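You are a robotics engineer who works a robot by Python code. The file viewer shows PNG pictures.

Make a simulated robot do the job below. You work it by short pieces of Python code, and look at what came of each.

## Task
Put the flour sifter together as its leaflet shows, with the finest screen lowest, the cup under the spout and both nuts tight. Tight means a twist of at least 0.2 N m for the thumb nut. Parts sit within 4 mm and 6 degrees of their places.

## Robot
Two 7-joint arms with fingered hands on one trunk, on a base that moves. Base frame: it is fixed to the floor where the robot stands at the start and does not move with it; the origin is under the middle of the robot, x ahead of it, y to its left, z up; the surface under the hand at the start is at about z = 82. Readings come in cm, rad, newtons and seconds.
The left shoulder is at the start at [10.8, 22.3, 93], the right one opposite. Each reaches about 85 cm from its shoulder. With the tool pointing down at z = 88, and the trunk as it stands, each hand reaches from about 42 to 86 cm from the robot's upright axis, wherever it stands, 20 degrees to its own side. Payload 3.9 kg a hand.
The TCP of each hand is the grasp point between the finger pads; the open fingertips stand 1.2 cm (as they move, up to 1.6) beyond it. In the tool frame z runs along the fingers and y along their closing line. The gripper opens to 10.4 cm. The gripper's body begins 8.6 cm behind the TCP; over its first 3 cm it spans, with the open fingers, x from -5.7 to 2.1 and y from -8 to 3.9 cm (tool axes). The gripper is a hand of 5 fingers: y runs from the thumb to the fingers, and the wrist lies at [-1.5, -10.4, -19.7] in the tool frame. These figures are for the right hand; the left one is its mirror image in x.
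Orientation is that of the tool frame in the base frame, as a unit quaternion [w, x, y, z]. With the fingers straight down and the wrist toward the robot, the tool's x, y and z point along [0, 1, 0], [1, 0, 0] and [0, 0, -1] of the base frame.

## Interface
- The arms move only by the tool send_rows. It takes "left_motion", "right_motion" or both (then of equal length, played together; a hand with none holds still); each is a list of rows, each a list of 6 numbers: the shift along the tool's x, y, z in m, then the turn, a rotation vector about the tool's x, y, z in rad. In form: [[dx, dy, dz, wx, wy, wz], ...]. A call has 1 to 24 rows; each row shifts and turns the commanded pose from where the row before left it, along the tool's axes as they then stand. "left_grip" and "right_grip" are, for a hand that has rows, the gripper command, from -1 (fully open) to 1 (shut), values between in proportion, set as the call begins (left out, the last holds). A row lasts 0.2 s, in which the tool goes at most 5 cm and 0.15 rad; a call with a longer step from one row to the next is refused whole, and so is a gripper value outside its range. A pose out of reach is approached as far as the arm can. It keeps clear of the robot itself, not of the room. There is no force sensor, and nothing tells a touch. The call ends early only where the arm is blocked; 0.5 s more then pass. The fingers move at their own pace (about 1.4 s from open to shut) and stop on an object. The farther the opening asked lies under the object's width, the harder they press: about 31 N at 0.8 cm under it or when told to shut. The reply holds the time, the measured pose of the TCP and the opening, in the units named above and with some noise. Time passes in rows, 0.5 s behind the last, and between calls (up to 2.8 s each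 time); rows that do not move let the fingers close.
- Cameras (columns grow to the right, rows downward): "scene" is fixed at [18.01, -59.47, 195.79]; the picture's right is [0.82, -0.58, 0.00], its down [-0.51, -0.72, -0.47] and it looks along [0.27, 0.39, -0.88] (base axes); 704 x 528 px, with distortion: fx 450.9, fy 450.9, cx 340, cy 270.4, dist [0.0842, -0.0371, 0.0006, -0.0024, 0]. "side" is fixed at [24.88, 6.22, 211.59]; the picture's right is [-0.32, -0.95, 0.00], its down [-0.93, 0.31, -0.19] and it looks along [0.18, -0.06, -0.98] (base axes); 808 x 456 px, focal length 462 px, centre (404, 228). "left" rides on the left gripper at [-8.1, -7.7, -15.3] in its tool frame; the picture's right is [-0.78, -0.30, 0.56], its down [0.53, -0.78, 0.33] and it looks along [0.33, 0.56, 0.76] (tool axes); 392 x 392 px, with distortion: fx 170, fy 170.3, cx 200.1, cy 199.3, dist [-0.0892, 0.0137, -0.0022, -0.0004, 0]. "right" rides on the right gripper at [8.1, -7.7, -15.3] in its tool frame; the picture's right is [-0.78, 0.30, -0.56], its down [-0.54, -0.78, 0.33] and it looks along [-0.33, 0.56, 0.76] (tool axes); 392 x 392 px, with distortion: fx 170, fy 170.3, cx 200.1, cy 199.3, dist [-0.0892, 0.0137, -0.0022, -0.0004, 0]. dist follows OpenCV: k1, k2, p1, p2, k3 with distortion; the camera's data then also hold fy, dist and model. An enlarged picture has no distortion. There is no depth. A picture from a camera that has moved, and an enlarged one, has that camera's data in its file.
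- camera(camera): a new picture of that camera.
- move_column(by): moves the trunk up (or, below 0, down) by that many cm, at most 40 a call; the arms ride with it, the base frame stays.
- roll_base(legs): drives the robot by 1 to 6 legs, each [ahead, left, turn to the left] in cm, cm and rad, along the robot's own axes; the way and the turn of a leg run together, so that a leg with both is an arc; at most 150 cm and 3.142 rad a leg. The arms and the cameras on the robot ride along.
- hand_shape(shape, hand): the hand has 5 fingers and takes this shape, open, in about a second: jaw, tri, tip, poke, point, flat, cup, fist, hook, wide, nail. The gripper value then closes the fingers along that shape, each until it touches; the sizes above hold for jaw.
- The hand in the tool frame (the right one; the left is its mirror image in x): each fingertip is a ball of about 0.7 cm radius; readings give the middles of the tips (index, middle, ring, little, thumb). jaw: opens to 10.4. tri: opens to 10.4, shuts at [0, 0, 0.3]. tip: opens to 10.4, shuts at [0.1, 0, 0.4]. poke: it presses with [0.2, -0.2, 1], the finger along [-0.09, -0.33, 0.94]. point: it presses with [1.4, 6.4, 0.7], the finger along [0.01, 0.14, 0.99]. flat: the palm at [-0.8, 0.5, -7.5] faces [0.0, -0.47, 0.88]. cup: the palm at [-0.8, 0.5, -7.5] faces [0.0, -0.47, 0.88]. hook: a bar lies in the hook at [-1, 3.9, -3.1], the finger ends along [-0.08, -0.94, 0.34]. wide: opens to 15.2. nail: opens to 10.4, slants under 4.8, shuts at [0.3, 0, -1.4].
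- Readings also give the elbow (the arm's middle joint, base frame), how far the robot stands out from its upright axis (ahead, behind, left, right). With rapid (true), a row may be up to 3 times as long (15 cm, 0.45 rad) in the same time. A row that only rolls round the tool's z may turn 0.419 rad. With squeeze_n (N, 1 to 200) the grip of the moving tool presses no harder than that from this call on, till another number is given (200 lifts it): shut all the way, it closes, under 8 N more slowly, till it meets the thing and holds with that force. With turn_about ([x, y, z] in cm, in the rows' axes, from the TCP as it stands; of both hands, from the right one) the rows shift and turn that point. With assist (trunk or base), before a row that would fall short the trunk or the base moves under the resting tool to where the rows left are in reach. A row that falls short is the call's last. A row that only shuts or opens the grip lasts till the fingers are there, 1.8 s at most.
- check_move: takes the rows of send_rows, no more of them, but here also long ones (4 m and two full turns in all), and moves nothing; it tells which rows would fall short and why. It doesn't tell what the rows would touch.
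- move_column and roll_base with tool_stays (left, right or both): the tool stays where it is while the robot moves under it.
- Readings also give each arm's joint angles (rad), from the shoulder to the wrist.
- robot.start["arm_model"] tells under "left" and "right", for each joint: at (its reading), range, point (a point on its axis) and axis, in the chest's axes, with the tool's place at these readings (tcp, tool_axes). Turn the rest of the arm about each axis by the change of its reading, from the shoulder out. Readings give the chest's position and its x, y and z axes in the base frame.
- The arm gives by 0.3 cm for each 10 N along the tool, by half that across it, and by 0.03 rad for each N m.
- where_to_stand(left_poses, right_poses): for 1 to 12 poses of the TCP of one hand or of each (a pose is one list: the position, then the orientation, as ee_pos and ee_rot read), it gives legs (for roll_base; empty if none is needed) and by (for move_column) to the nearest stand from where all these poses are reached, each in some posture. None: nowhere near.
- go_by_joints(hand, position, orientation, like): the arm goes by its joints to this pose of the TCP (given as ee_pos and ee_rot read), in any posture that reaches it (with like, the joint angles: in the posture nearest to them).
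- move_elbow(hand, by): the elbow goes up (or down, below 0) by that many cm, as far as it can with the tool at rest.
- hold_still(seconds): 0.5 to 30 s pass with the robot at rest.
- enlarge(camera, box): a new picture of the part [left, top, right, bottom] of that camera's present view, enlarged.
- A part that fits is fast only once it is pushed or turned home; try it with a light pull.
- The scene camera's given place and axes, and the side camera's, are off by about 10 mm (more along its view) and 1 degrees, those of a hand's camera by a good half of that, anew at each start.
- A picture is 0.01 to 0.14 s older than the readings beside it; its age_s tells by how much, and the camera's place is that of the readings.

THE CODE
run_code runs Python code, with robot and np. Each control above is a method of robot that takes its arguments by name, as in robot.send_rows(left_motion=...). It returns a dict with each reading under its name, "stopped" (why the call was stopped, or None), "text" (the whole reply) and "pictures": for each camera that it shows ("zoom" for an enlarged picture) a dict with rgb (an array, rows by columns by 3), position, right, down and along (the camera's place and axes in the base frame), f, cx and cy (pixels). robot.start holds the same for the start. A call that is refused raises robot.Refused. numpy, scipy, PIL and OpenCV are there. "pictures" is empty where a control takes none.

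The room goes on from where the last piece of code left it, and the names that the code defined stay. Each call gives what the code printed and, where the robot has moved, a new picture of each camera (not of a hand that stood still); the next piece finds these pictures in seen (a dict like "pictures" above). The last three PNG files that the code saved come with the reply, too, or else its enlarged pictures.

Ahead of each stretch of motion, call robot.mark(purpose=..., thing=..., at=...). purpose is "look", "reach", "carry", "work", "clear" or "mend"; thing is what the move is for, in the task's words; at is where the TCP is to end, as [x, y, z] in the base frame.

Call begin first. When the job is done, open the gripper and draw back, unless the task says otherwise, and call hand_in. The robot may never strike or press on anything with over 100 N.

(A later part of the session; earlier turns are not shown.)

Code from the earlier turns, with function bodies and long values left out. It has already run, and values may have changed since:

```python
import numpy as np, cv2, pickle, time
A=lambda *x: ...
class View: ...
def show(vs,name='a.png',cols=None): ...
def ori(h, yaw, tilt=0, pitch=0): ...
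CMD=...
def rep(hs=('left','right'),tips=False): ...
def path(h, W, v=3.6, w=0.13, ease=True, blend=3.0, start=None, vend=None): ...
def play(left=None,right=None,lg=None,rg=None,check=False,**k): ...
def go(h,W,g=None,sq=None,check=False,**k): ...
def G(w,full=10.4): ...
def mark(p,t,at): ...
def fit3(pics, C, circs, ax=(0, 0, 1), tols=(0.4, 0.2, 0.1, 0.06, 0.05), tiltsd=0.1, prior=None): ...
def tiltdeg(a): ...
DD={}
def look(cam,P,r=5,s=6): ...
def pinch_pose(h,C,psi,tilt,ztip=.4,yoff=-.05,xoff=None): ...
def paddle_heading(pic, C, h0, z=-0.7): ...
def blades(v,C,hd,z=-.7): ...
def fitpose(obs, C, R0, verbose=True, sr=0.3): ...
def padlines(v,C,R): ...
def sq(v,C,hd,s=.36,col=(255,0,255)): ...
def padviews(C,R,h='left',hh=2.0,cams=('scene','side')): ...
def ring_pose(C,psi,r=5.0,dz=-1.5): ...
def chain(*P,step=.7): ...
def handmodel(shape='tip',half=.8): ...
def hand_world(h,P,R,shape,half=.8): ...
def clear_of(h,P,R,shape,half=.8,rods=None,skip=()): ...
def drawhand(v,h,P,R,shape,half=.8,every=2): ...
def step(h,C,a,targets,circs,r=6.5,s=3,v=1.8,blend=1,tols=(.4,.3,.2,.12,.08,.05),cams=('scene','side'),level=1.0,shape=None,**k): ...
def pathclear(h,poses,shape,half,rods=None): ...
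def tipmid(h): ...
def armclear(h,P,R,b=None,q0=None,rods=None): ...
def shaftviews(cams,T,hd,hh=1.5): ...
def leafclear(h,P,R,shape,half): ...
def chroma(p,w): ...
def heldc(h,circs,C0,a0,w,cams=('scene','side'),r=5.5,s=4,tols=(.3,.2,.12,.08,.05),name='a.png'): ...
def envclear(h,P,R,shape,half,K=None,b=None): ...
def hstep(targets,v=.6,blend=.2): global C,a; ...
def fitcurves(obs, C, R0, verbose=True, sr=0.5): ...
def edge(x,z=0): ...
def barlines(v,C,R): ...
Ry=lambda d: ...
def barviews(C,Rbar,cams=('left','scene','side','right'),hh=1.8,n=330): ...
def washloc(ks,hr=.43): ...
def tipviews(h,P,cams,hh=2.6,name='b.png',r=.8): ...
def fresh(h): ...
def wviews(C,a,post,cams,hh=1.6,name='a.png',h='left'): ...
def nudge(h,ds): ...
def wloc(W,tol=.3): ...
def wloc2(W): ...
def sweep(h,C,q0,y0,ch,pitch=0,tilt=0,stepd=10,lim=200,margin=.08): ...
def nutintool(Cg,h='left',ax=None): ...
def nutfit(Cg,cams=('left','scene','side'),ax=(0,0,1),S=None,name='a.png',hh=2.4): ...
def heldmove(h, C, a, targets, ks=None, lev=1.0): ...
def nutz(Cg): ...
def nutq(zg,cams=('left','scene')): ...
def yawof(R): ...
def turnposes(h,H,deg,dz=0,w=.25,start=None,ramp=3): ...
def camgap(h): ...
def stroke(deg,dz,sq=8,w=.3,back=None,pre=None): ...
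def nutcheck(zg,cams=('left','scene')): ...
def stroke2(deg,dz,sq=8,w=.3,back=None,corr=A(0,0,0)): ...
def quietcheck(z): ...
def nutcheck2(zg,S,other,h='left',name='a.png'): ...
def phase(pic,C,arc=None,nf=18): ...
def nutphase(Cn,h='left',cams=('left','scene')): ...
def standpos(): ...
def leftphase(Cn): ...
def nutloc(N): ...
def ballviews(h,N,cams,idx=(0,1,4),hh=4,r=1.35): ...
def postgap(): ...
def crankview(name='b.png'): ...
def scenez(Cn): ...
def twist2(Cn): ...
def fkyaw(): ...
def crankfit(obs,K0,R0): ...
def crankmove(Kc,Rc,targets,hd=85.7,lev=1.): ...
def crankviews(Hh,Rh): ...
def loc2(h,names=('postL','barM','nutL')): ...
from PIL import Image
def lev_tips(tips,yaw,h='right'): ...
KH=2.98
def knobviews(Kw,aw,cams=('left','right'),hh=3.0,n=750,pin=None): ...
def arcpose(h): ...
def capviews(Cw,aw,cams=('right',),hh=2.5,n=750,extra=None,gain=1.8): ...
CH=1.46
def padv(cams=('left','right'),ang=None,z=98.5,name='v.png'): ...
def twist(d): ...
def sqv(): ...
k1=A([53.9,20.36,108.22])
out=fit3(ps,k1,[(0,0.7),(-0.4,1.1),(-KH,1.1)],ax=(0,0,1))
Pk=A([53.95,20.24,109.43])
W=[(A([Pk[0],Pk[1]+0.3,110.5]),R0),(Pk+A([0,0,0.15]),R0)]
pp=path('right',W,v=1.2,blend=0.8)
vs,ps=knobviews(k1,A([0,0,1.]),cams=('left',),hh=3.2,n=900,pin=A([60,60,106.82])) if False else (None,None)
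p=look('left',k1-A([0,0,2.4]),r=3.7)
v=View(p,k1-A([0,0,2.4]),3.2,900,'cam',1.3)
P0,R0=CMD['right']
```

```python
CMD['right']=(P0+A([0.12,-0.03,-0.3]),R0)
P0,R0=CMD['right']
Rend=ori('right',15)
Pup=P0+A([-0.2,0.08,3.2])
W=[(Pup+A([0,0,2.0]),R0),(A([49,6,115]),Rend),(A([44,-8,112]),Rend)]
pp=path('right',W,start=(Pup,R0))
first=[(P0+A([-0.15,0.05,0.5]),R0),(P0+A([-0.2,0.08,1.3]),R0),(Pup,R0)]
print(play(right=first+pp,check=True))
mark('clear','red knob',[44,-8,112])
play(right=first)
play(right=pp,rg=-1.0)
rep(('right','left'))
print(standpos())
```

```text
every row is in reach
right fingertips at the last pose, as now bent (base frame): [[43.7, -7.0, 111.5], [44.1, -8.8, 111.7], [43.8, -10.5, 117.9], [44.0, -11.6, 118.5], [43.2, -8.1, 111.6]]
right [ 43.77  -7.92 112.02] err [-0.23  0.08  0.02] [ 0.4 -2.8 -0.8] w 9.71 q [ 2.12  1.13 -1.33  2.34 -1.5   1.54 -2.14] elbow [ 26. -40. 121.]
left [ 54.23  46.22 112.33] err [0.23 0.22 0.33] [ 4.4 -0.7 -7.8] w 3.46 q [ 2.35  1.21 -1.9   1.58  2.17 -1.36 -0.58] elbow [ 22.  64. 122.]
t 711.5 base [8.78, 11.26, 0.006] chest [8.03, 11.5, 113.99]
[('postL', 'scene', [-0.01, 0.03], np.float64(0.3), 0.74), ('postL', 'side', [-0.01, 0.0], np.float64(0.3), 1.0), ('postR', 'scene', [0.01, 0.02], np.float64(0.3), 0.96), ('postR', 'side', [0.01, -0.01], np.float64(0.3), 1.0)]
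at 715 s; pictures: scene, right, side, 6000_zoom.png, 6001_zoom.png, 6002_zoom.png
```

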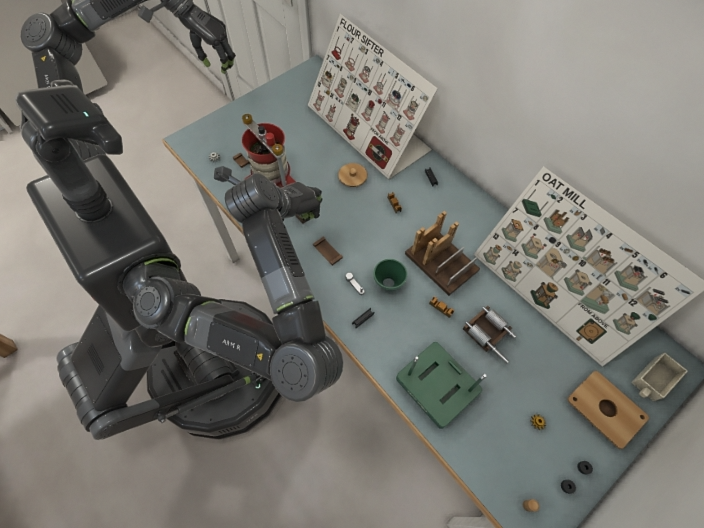

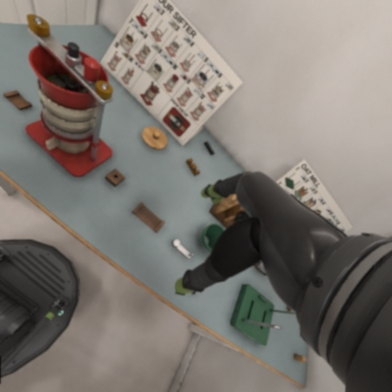

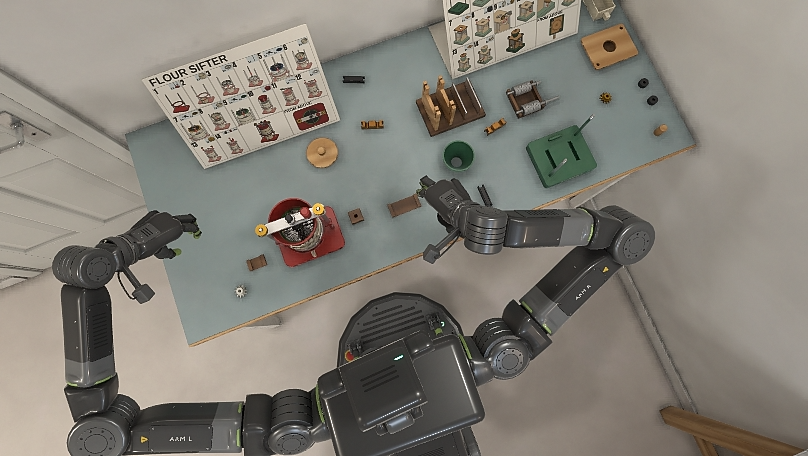

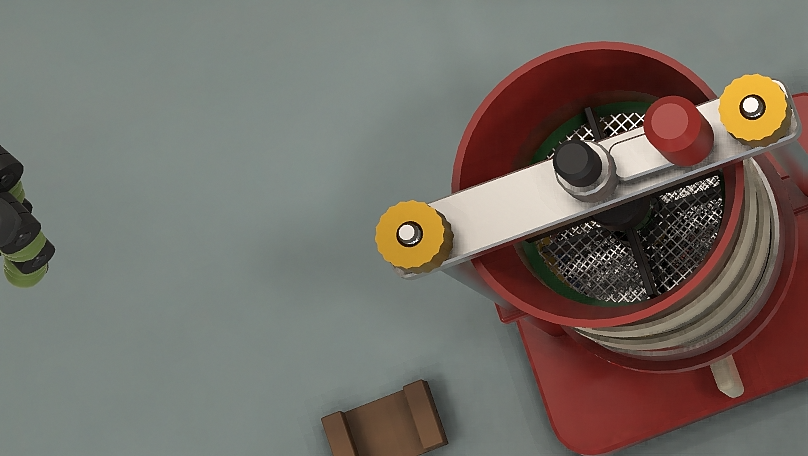

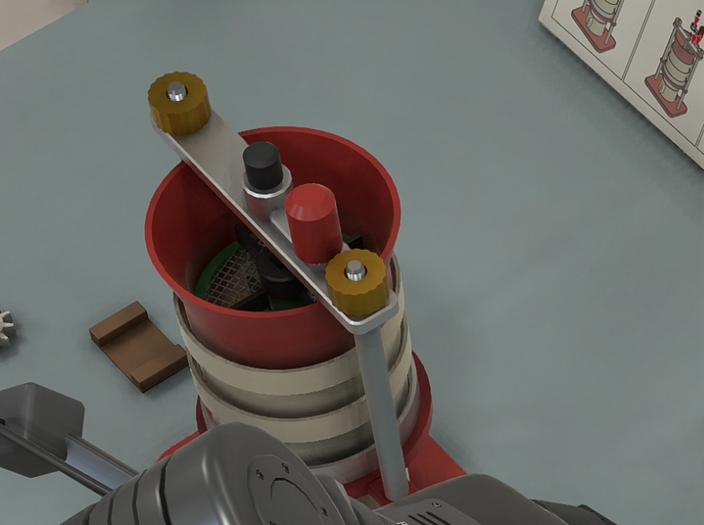

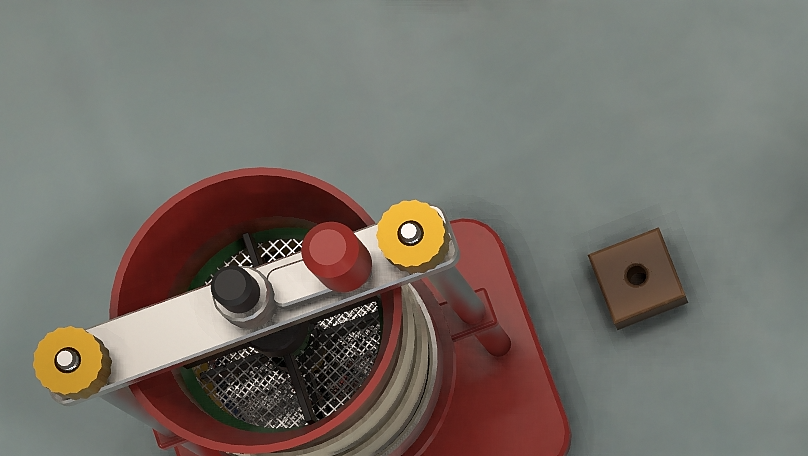

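```python
fresh('right'); DD.pop('right',None); loc2('left')
C=A([53.7,24.4,95])
vs=[]
for cam in ['right','left','scene']:
    p=look(cam,C,r=16,s=3); vs.append(View(p,C,16,700,'cam',1.3))
show(vs,'f1.png',3)
vs=[]
for z,hh in [(105.2,9),(99.3,9)]:
    Cc=A([53.72,24.38,z]); p=look('side',Cc,r=hh); v=View(p,Cc,hh,800,'top',1.3)
    for k in range(4):
        a=np.radians(2.8+90*k); v.line([Cc+1.3*A([np.cos(a),np.sin(a),0]),Cc+8.5*A([np.cos(a),np.sin(a),0])])
    vs.append(v)
show(vs,'f2.png',2)
ps=[look(c,A([53.85,22.3,107]),r=5) for c in ['side','scene','left']]
kn=fit3(ps,A([53.88,20.35,108.22]),[(0,0.7),(-0.4,1.1),(-KH,1.1)],ax=(0,0,1),tols=(0.2,0.1,0.06,0.05)); print('knob',kn,tiltdeg(kn[1]))
cp=fit3(ps,A([53.78,24.38,107.64]),[(0,0.6),(-0.2,0.8),(-CH,0.8)],ax=(0,0,1),tols=(0.15,0.1,0.06,0.05),tiltsd=0.03); print('cap',cp,tiltdeg(cp[1]))
print('crank heading',np.degrees(np.arctan2(kn[0][1]-cp[0][1],kn[0][0]-cp[0][0])))
s0=robot.start['pictures']['side']['rgb']; s1=robot.camera(camera='side')['pictures']['side']['rgb']
Image.fromarray(np.vstack([s0[:360,100:720],s1[:360,100:720]])).resize((1240,1440)).save('f3.png')
```

```text
fresh right [ 43.78  -7.98 111.86] moved [ 0.01 -0.06 -0.16]
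left dd [ 0.01  0.01 -0.  ] [ 0.3 -0.2  0.2] tcp off [ 0.01  0.02 -0.  ] {'postL': 0.0, 'nutL': 0.0}
knob (array([ 53.859,  20.309, 108.258]), array([0.008, 0.004, 1.   ]), [1.0, 0.81, 0.49, 0.44, 0.97, 0.5, 0.78, 0.77, 0.44]) [0.45 0.24]
cap (array([ 53.775,  24.322, 107.707]), array([0.012, 0.006, 1.   ]), [1.0, 0.42, 0.61, 0.79, 0.94, 0.63, 0.36, 0.89, 0.56]) [0.68 0.36]
crank heading -88.7877114658434
at 735 s; pictures: f2.png, f3.png
```

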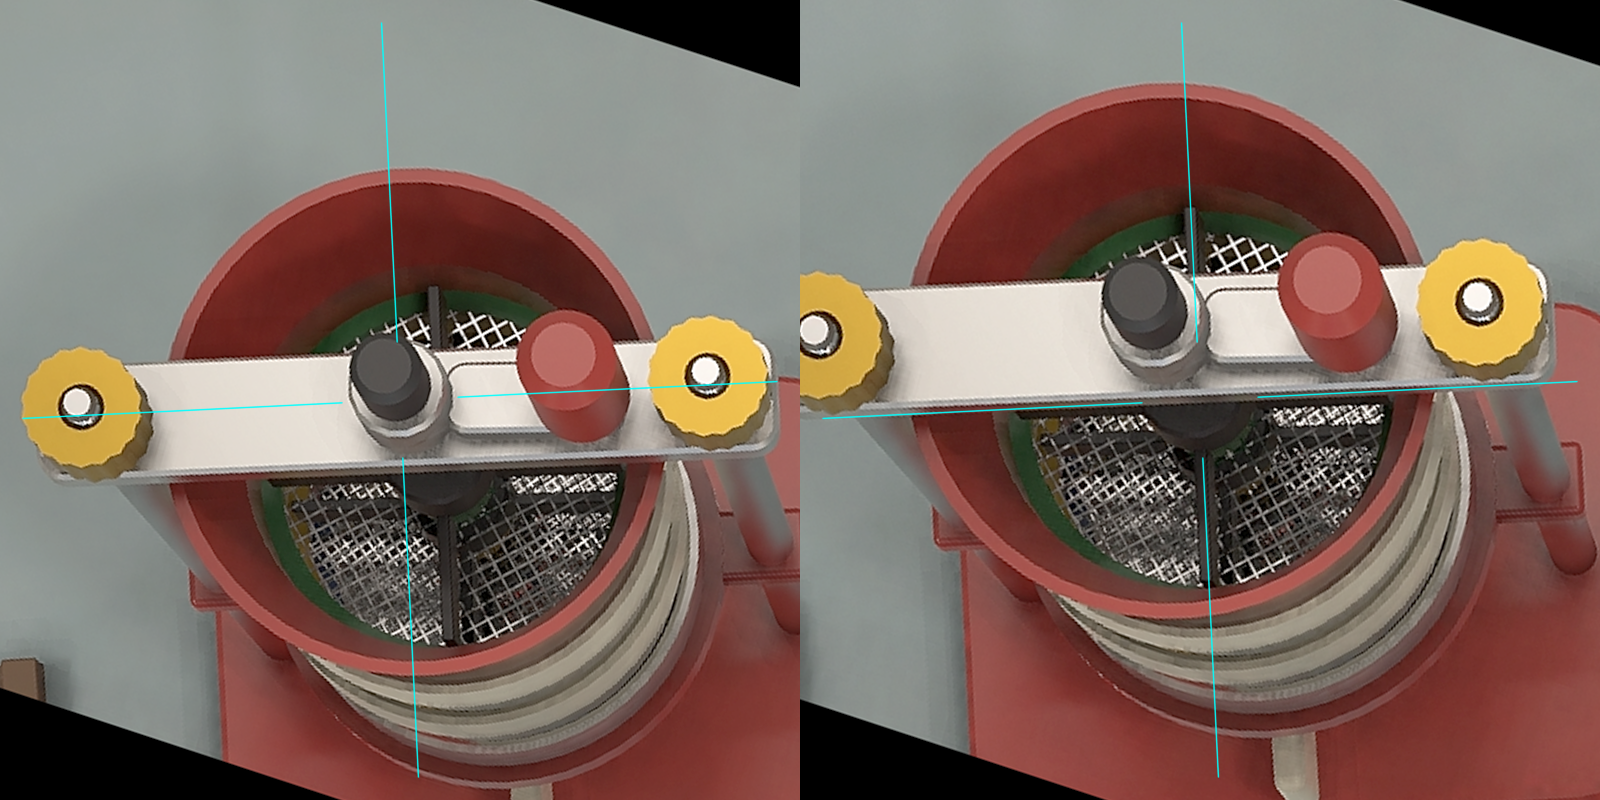

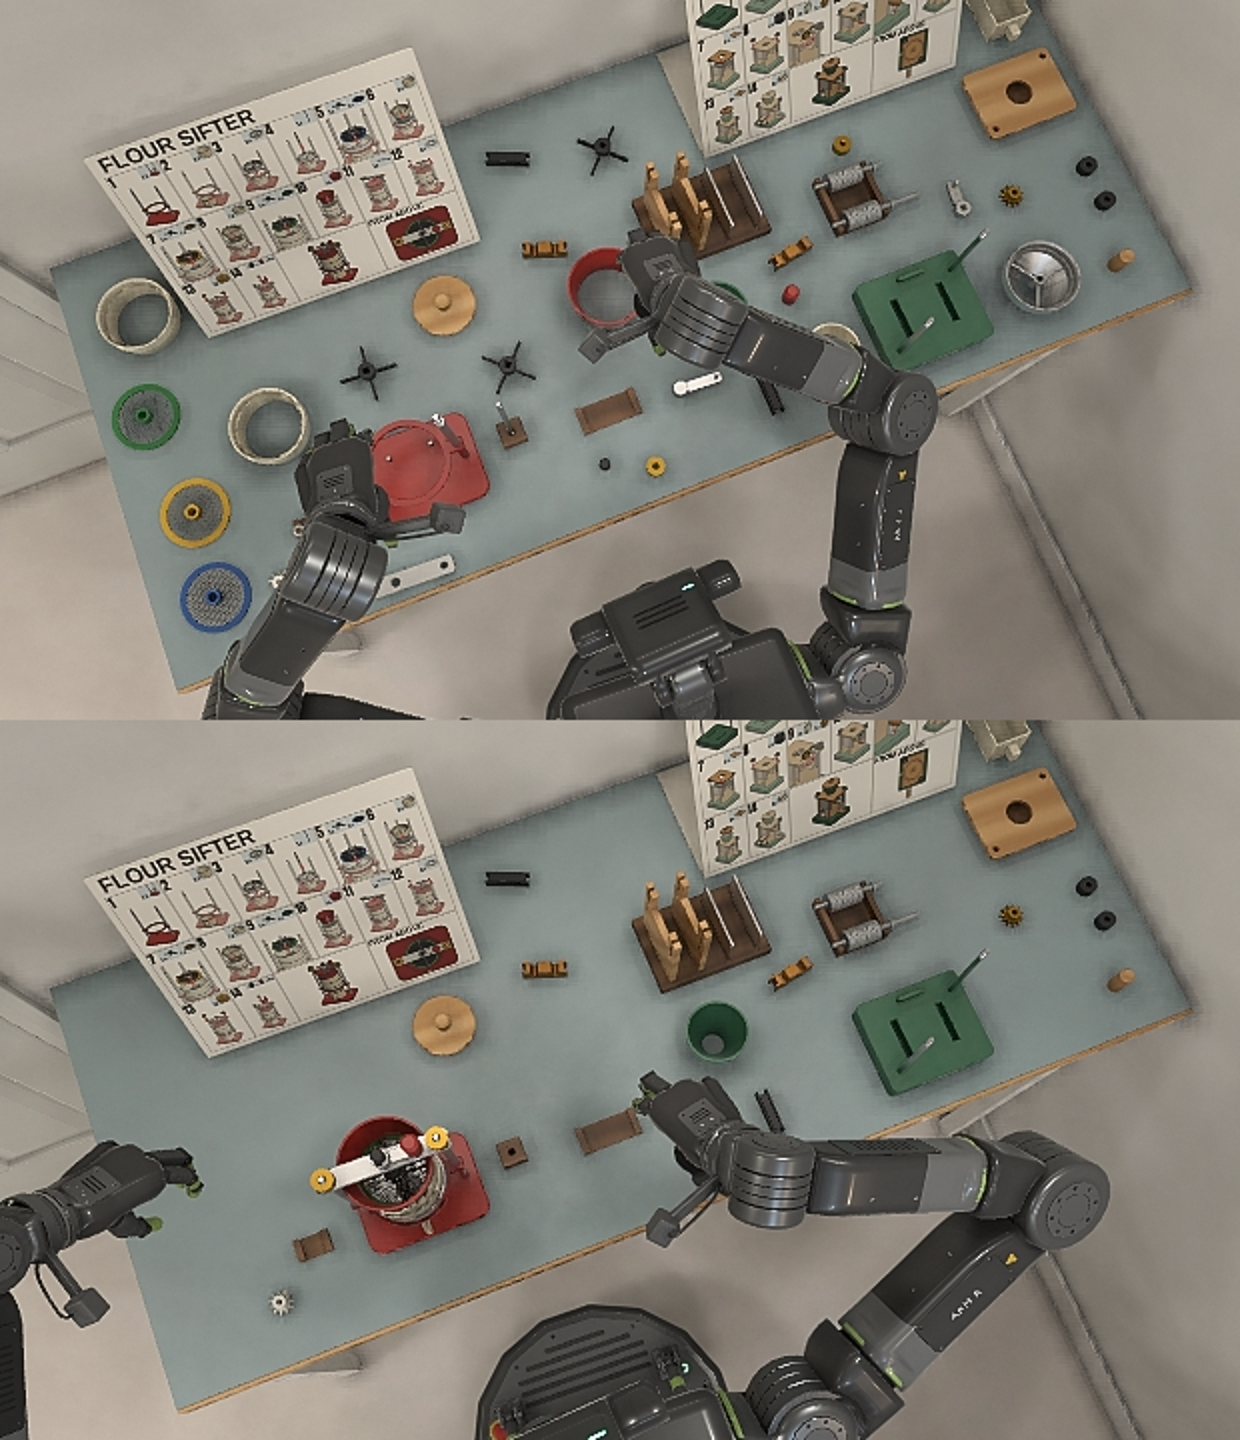

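```python
import cv2
def grab():
    o={}
    r=robot.enlarge(camera='side',box=[250,190,355,270]); o['side']=r['pictures']['zoom']['rgb'].astype(float)
    r=robot.enlarge(camera='scene',box=[220,105,320,180]); o['scene']=r['pictures']['zoom']['rgb'].astype(float)
    r=robot.camera(camera='side'); o['full']=r['pictures']['side']['rgb'].astype(float)
    return o,r
a,r=grab(); print(r['text'])
b,r=grab(); print({k:r[k] for k in r if 'time' in k or 'finger' in k or 'joint' in k})
ims=[]
for k in ['side','scene','full']:
    d=np.abs(cv2.GaussianBlur(a[k],(0,0),1)-cv2.GaussianBlur(b[k],(0,0),1)).max(2); print(k,d.max(),np.percentile(d,99.9))
    im=np.clip(a[k]*0.4+d[...,None]*A([8,0,0]),0,255).astype(np.uint8); ims.append(cv2.resize(im,(808,456)))
Image.fromarray(np.vstack(ims)).save('d.png')
Image.open('f1.png').save('f1b.png')
```

```text
taken
{}
side 2.2525164791966574 1.5888610052220586
scene 2.4994800650617606 1.6345880820630003
full 6.766621919077053 1.6584609492000508
at 740 s; pictures: d.png
```

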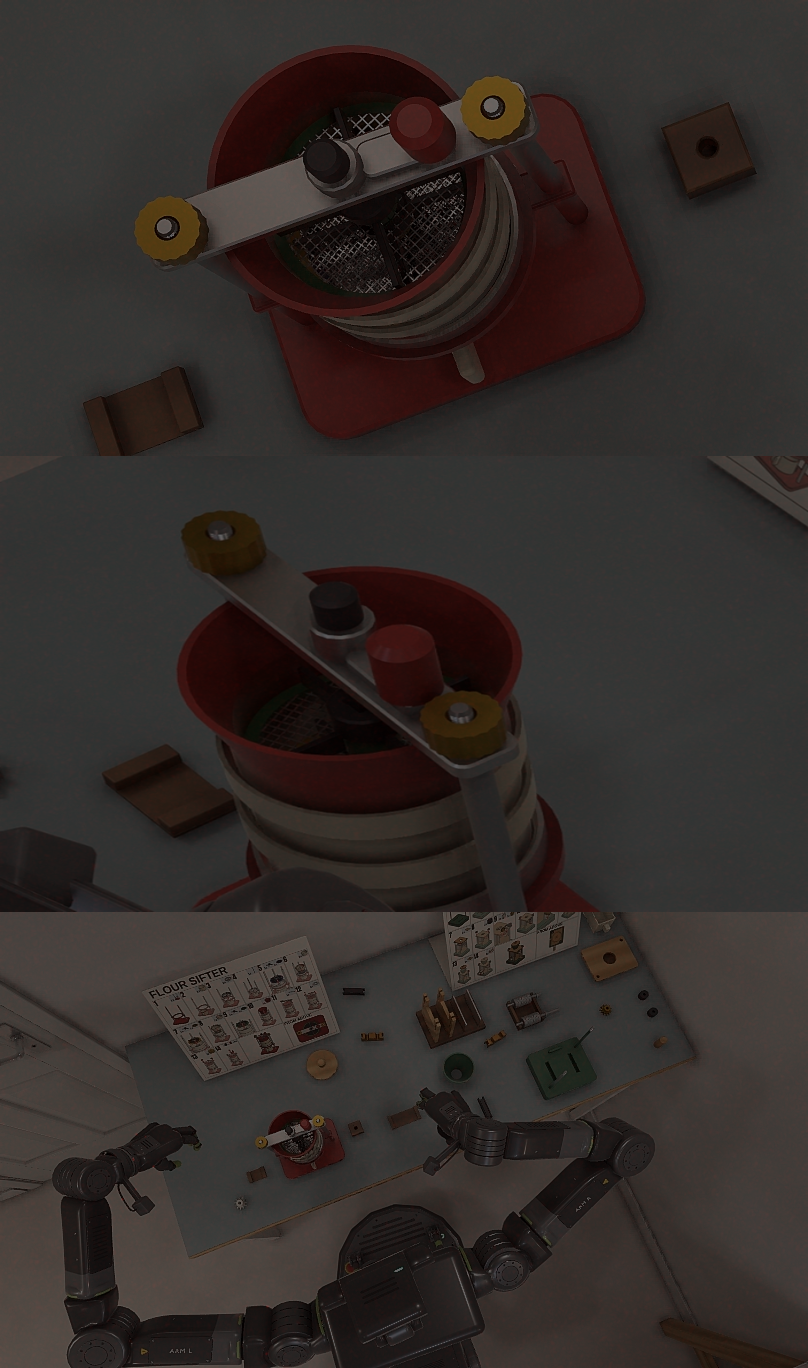

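View /tmp/f1.png

```text
The path /tmp/f1.png does not exist. Please provide a valid path.
```

```python
import os
d=np.abs(cv2.GaussianBlur(a['full'],(0,0),1)-cv2.GaussianBlur(b['full'],(0,0),1)).max(2)
print(np.argwhere(d>3.5)[:12].tolist(), os.getcwd())
im=Image.open('f1.png').convert('RGB'); print(im.size)
im.resize((1800,600)).save('sides.png')
```

```text
[[177, 422], [222, 136], [224, 145], [246, 133], [247, 132], [247, 133], [248, 133], [254, 153], [254, 154], [277, 135], [286, 122], [287, 121]] /workdir/runs/start0
(2100, 700)
at 740 s; pictures: sides.png
```

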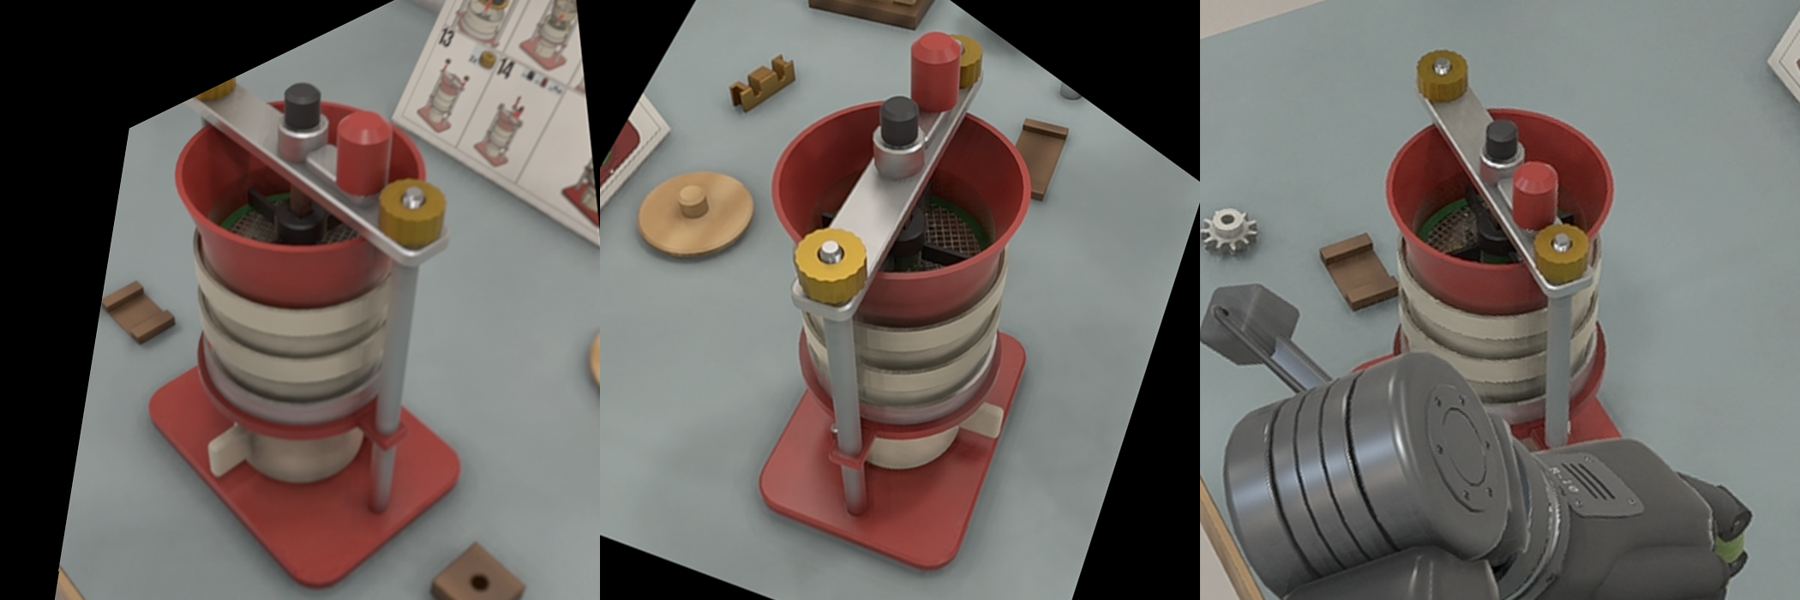

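Request:
hand_in()

```text
Handed in.
```

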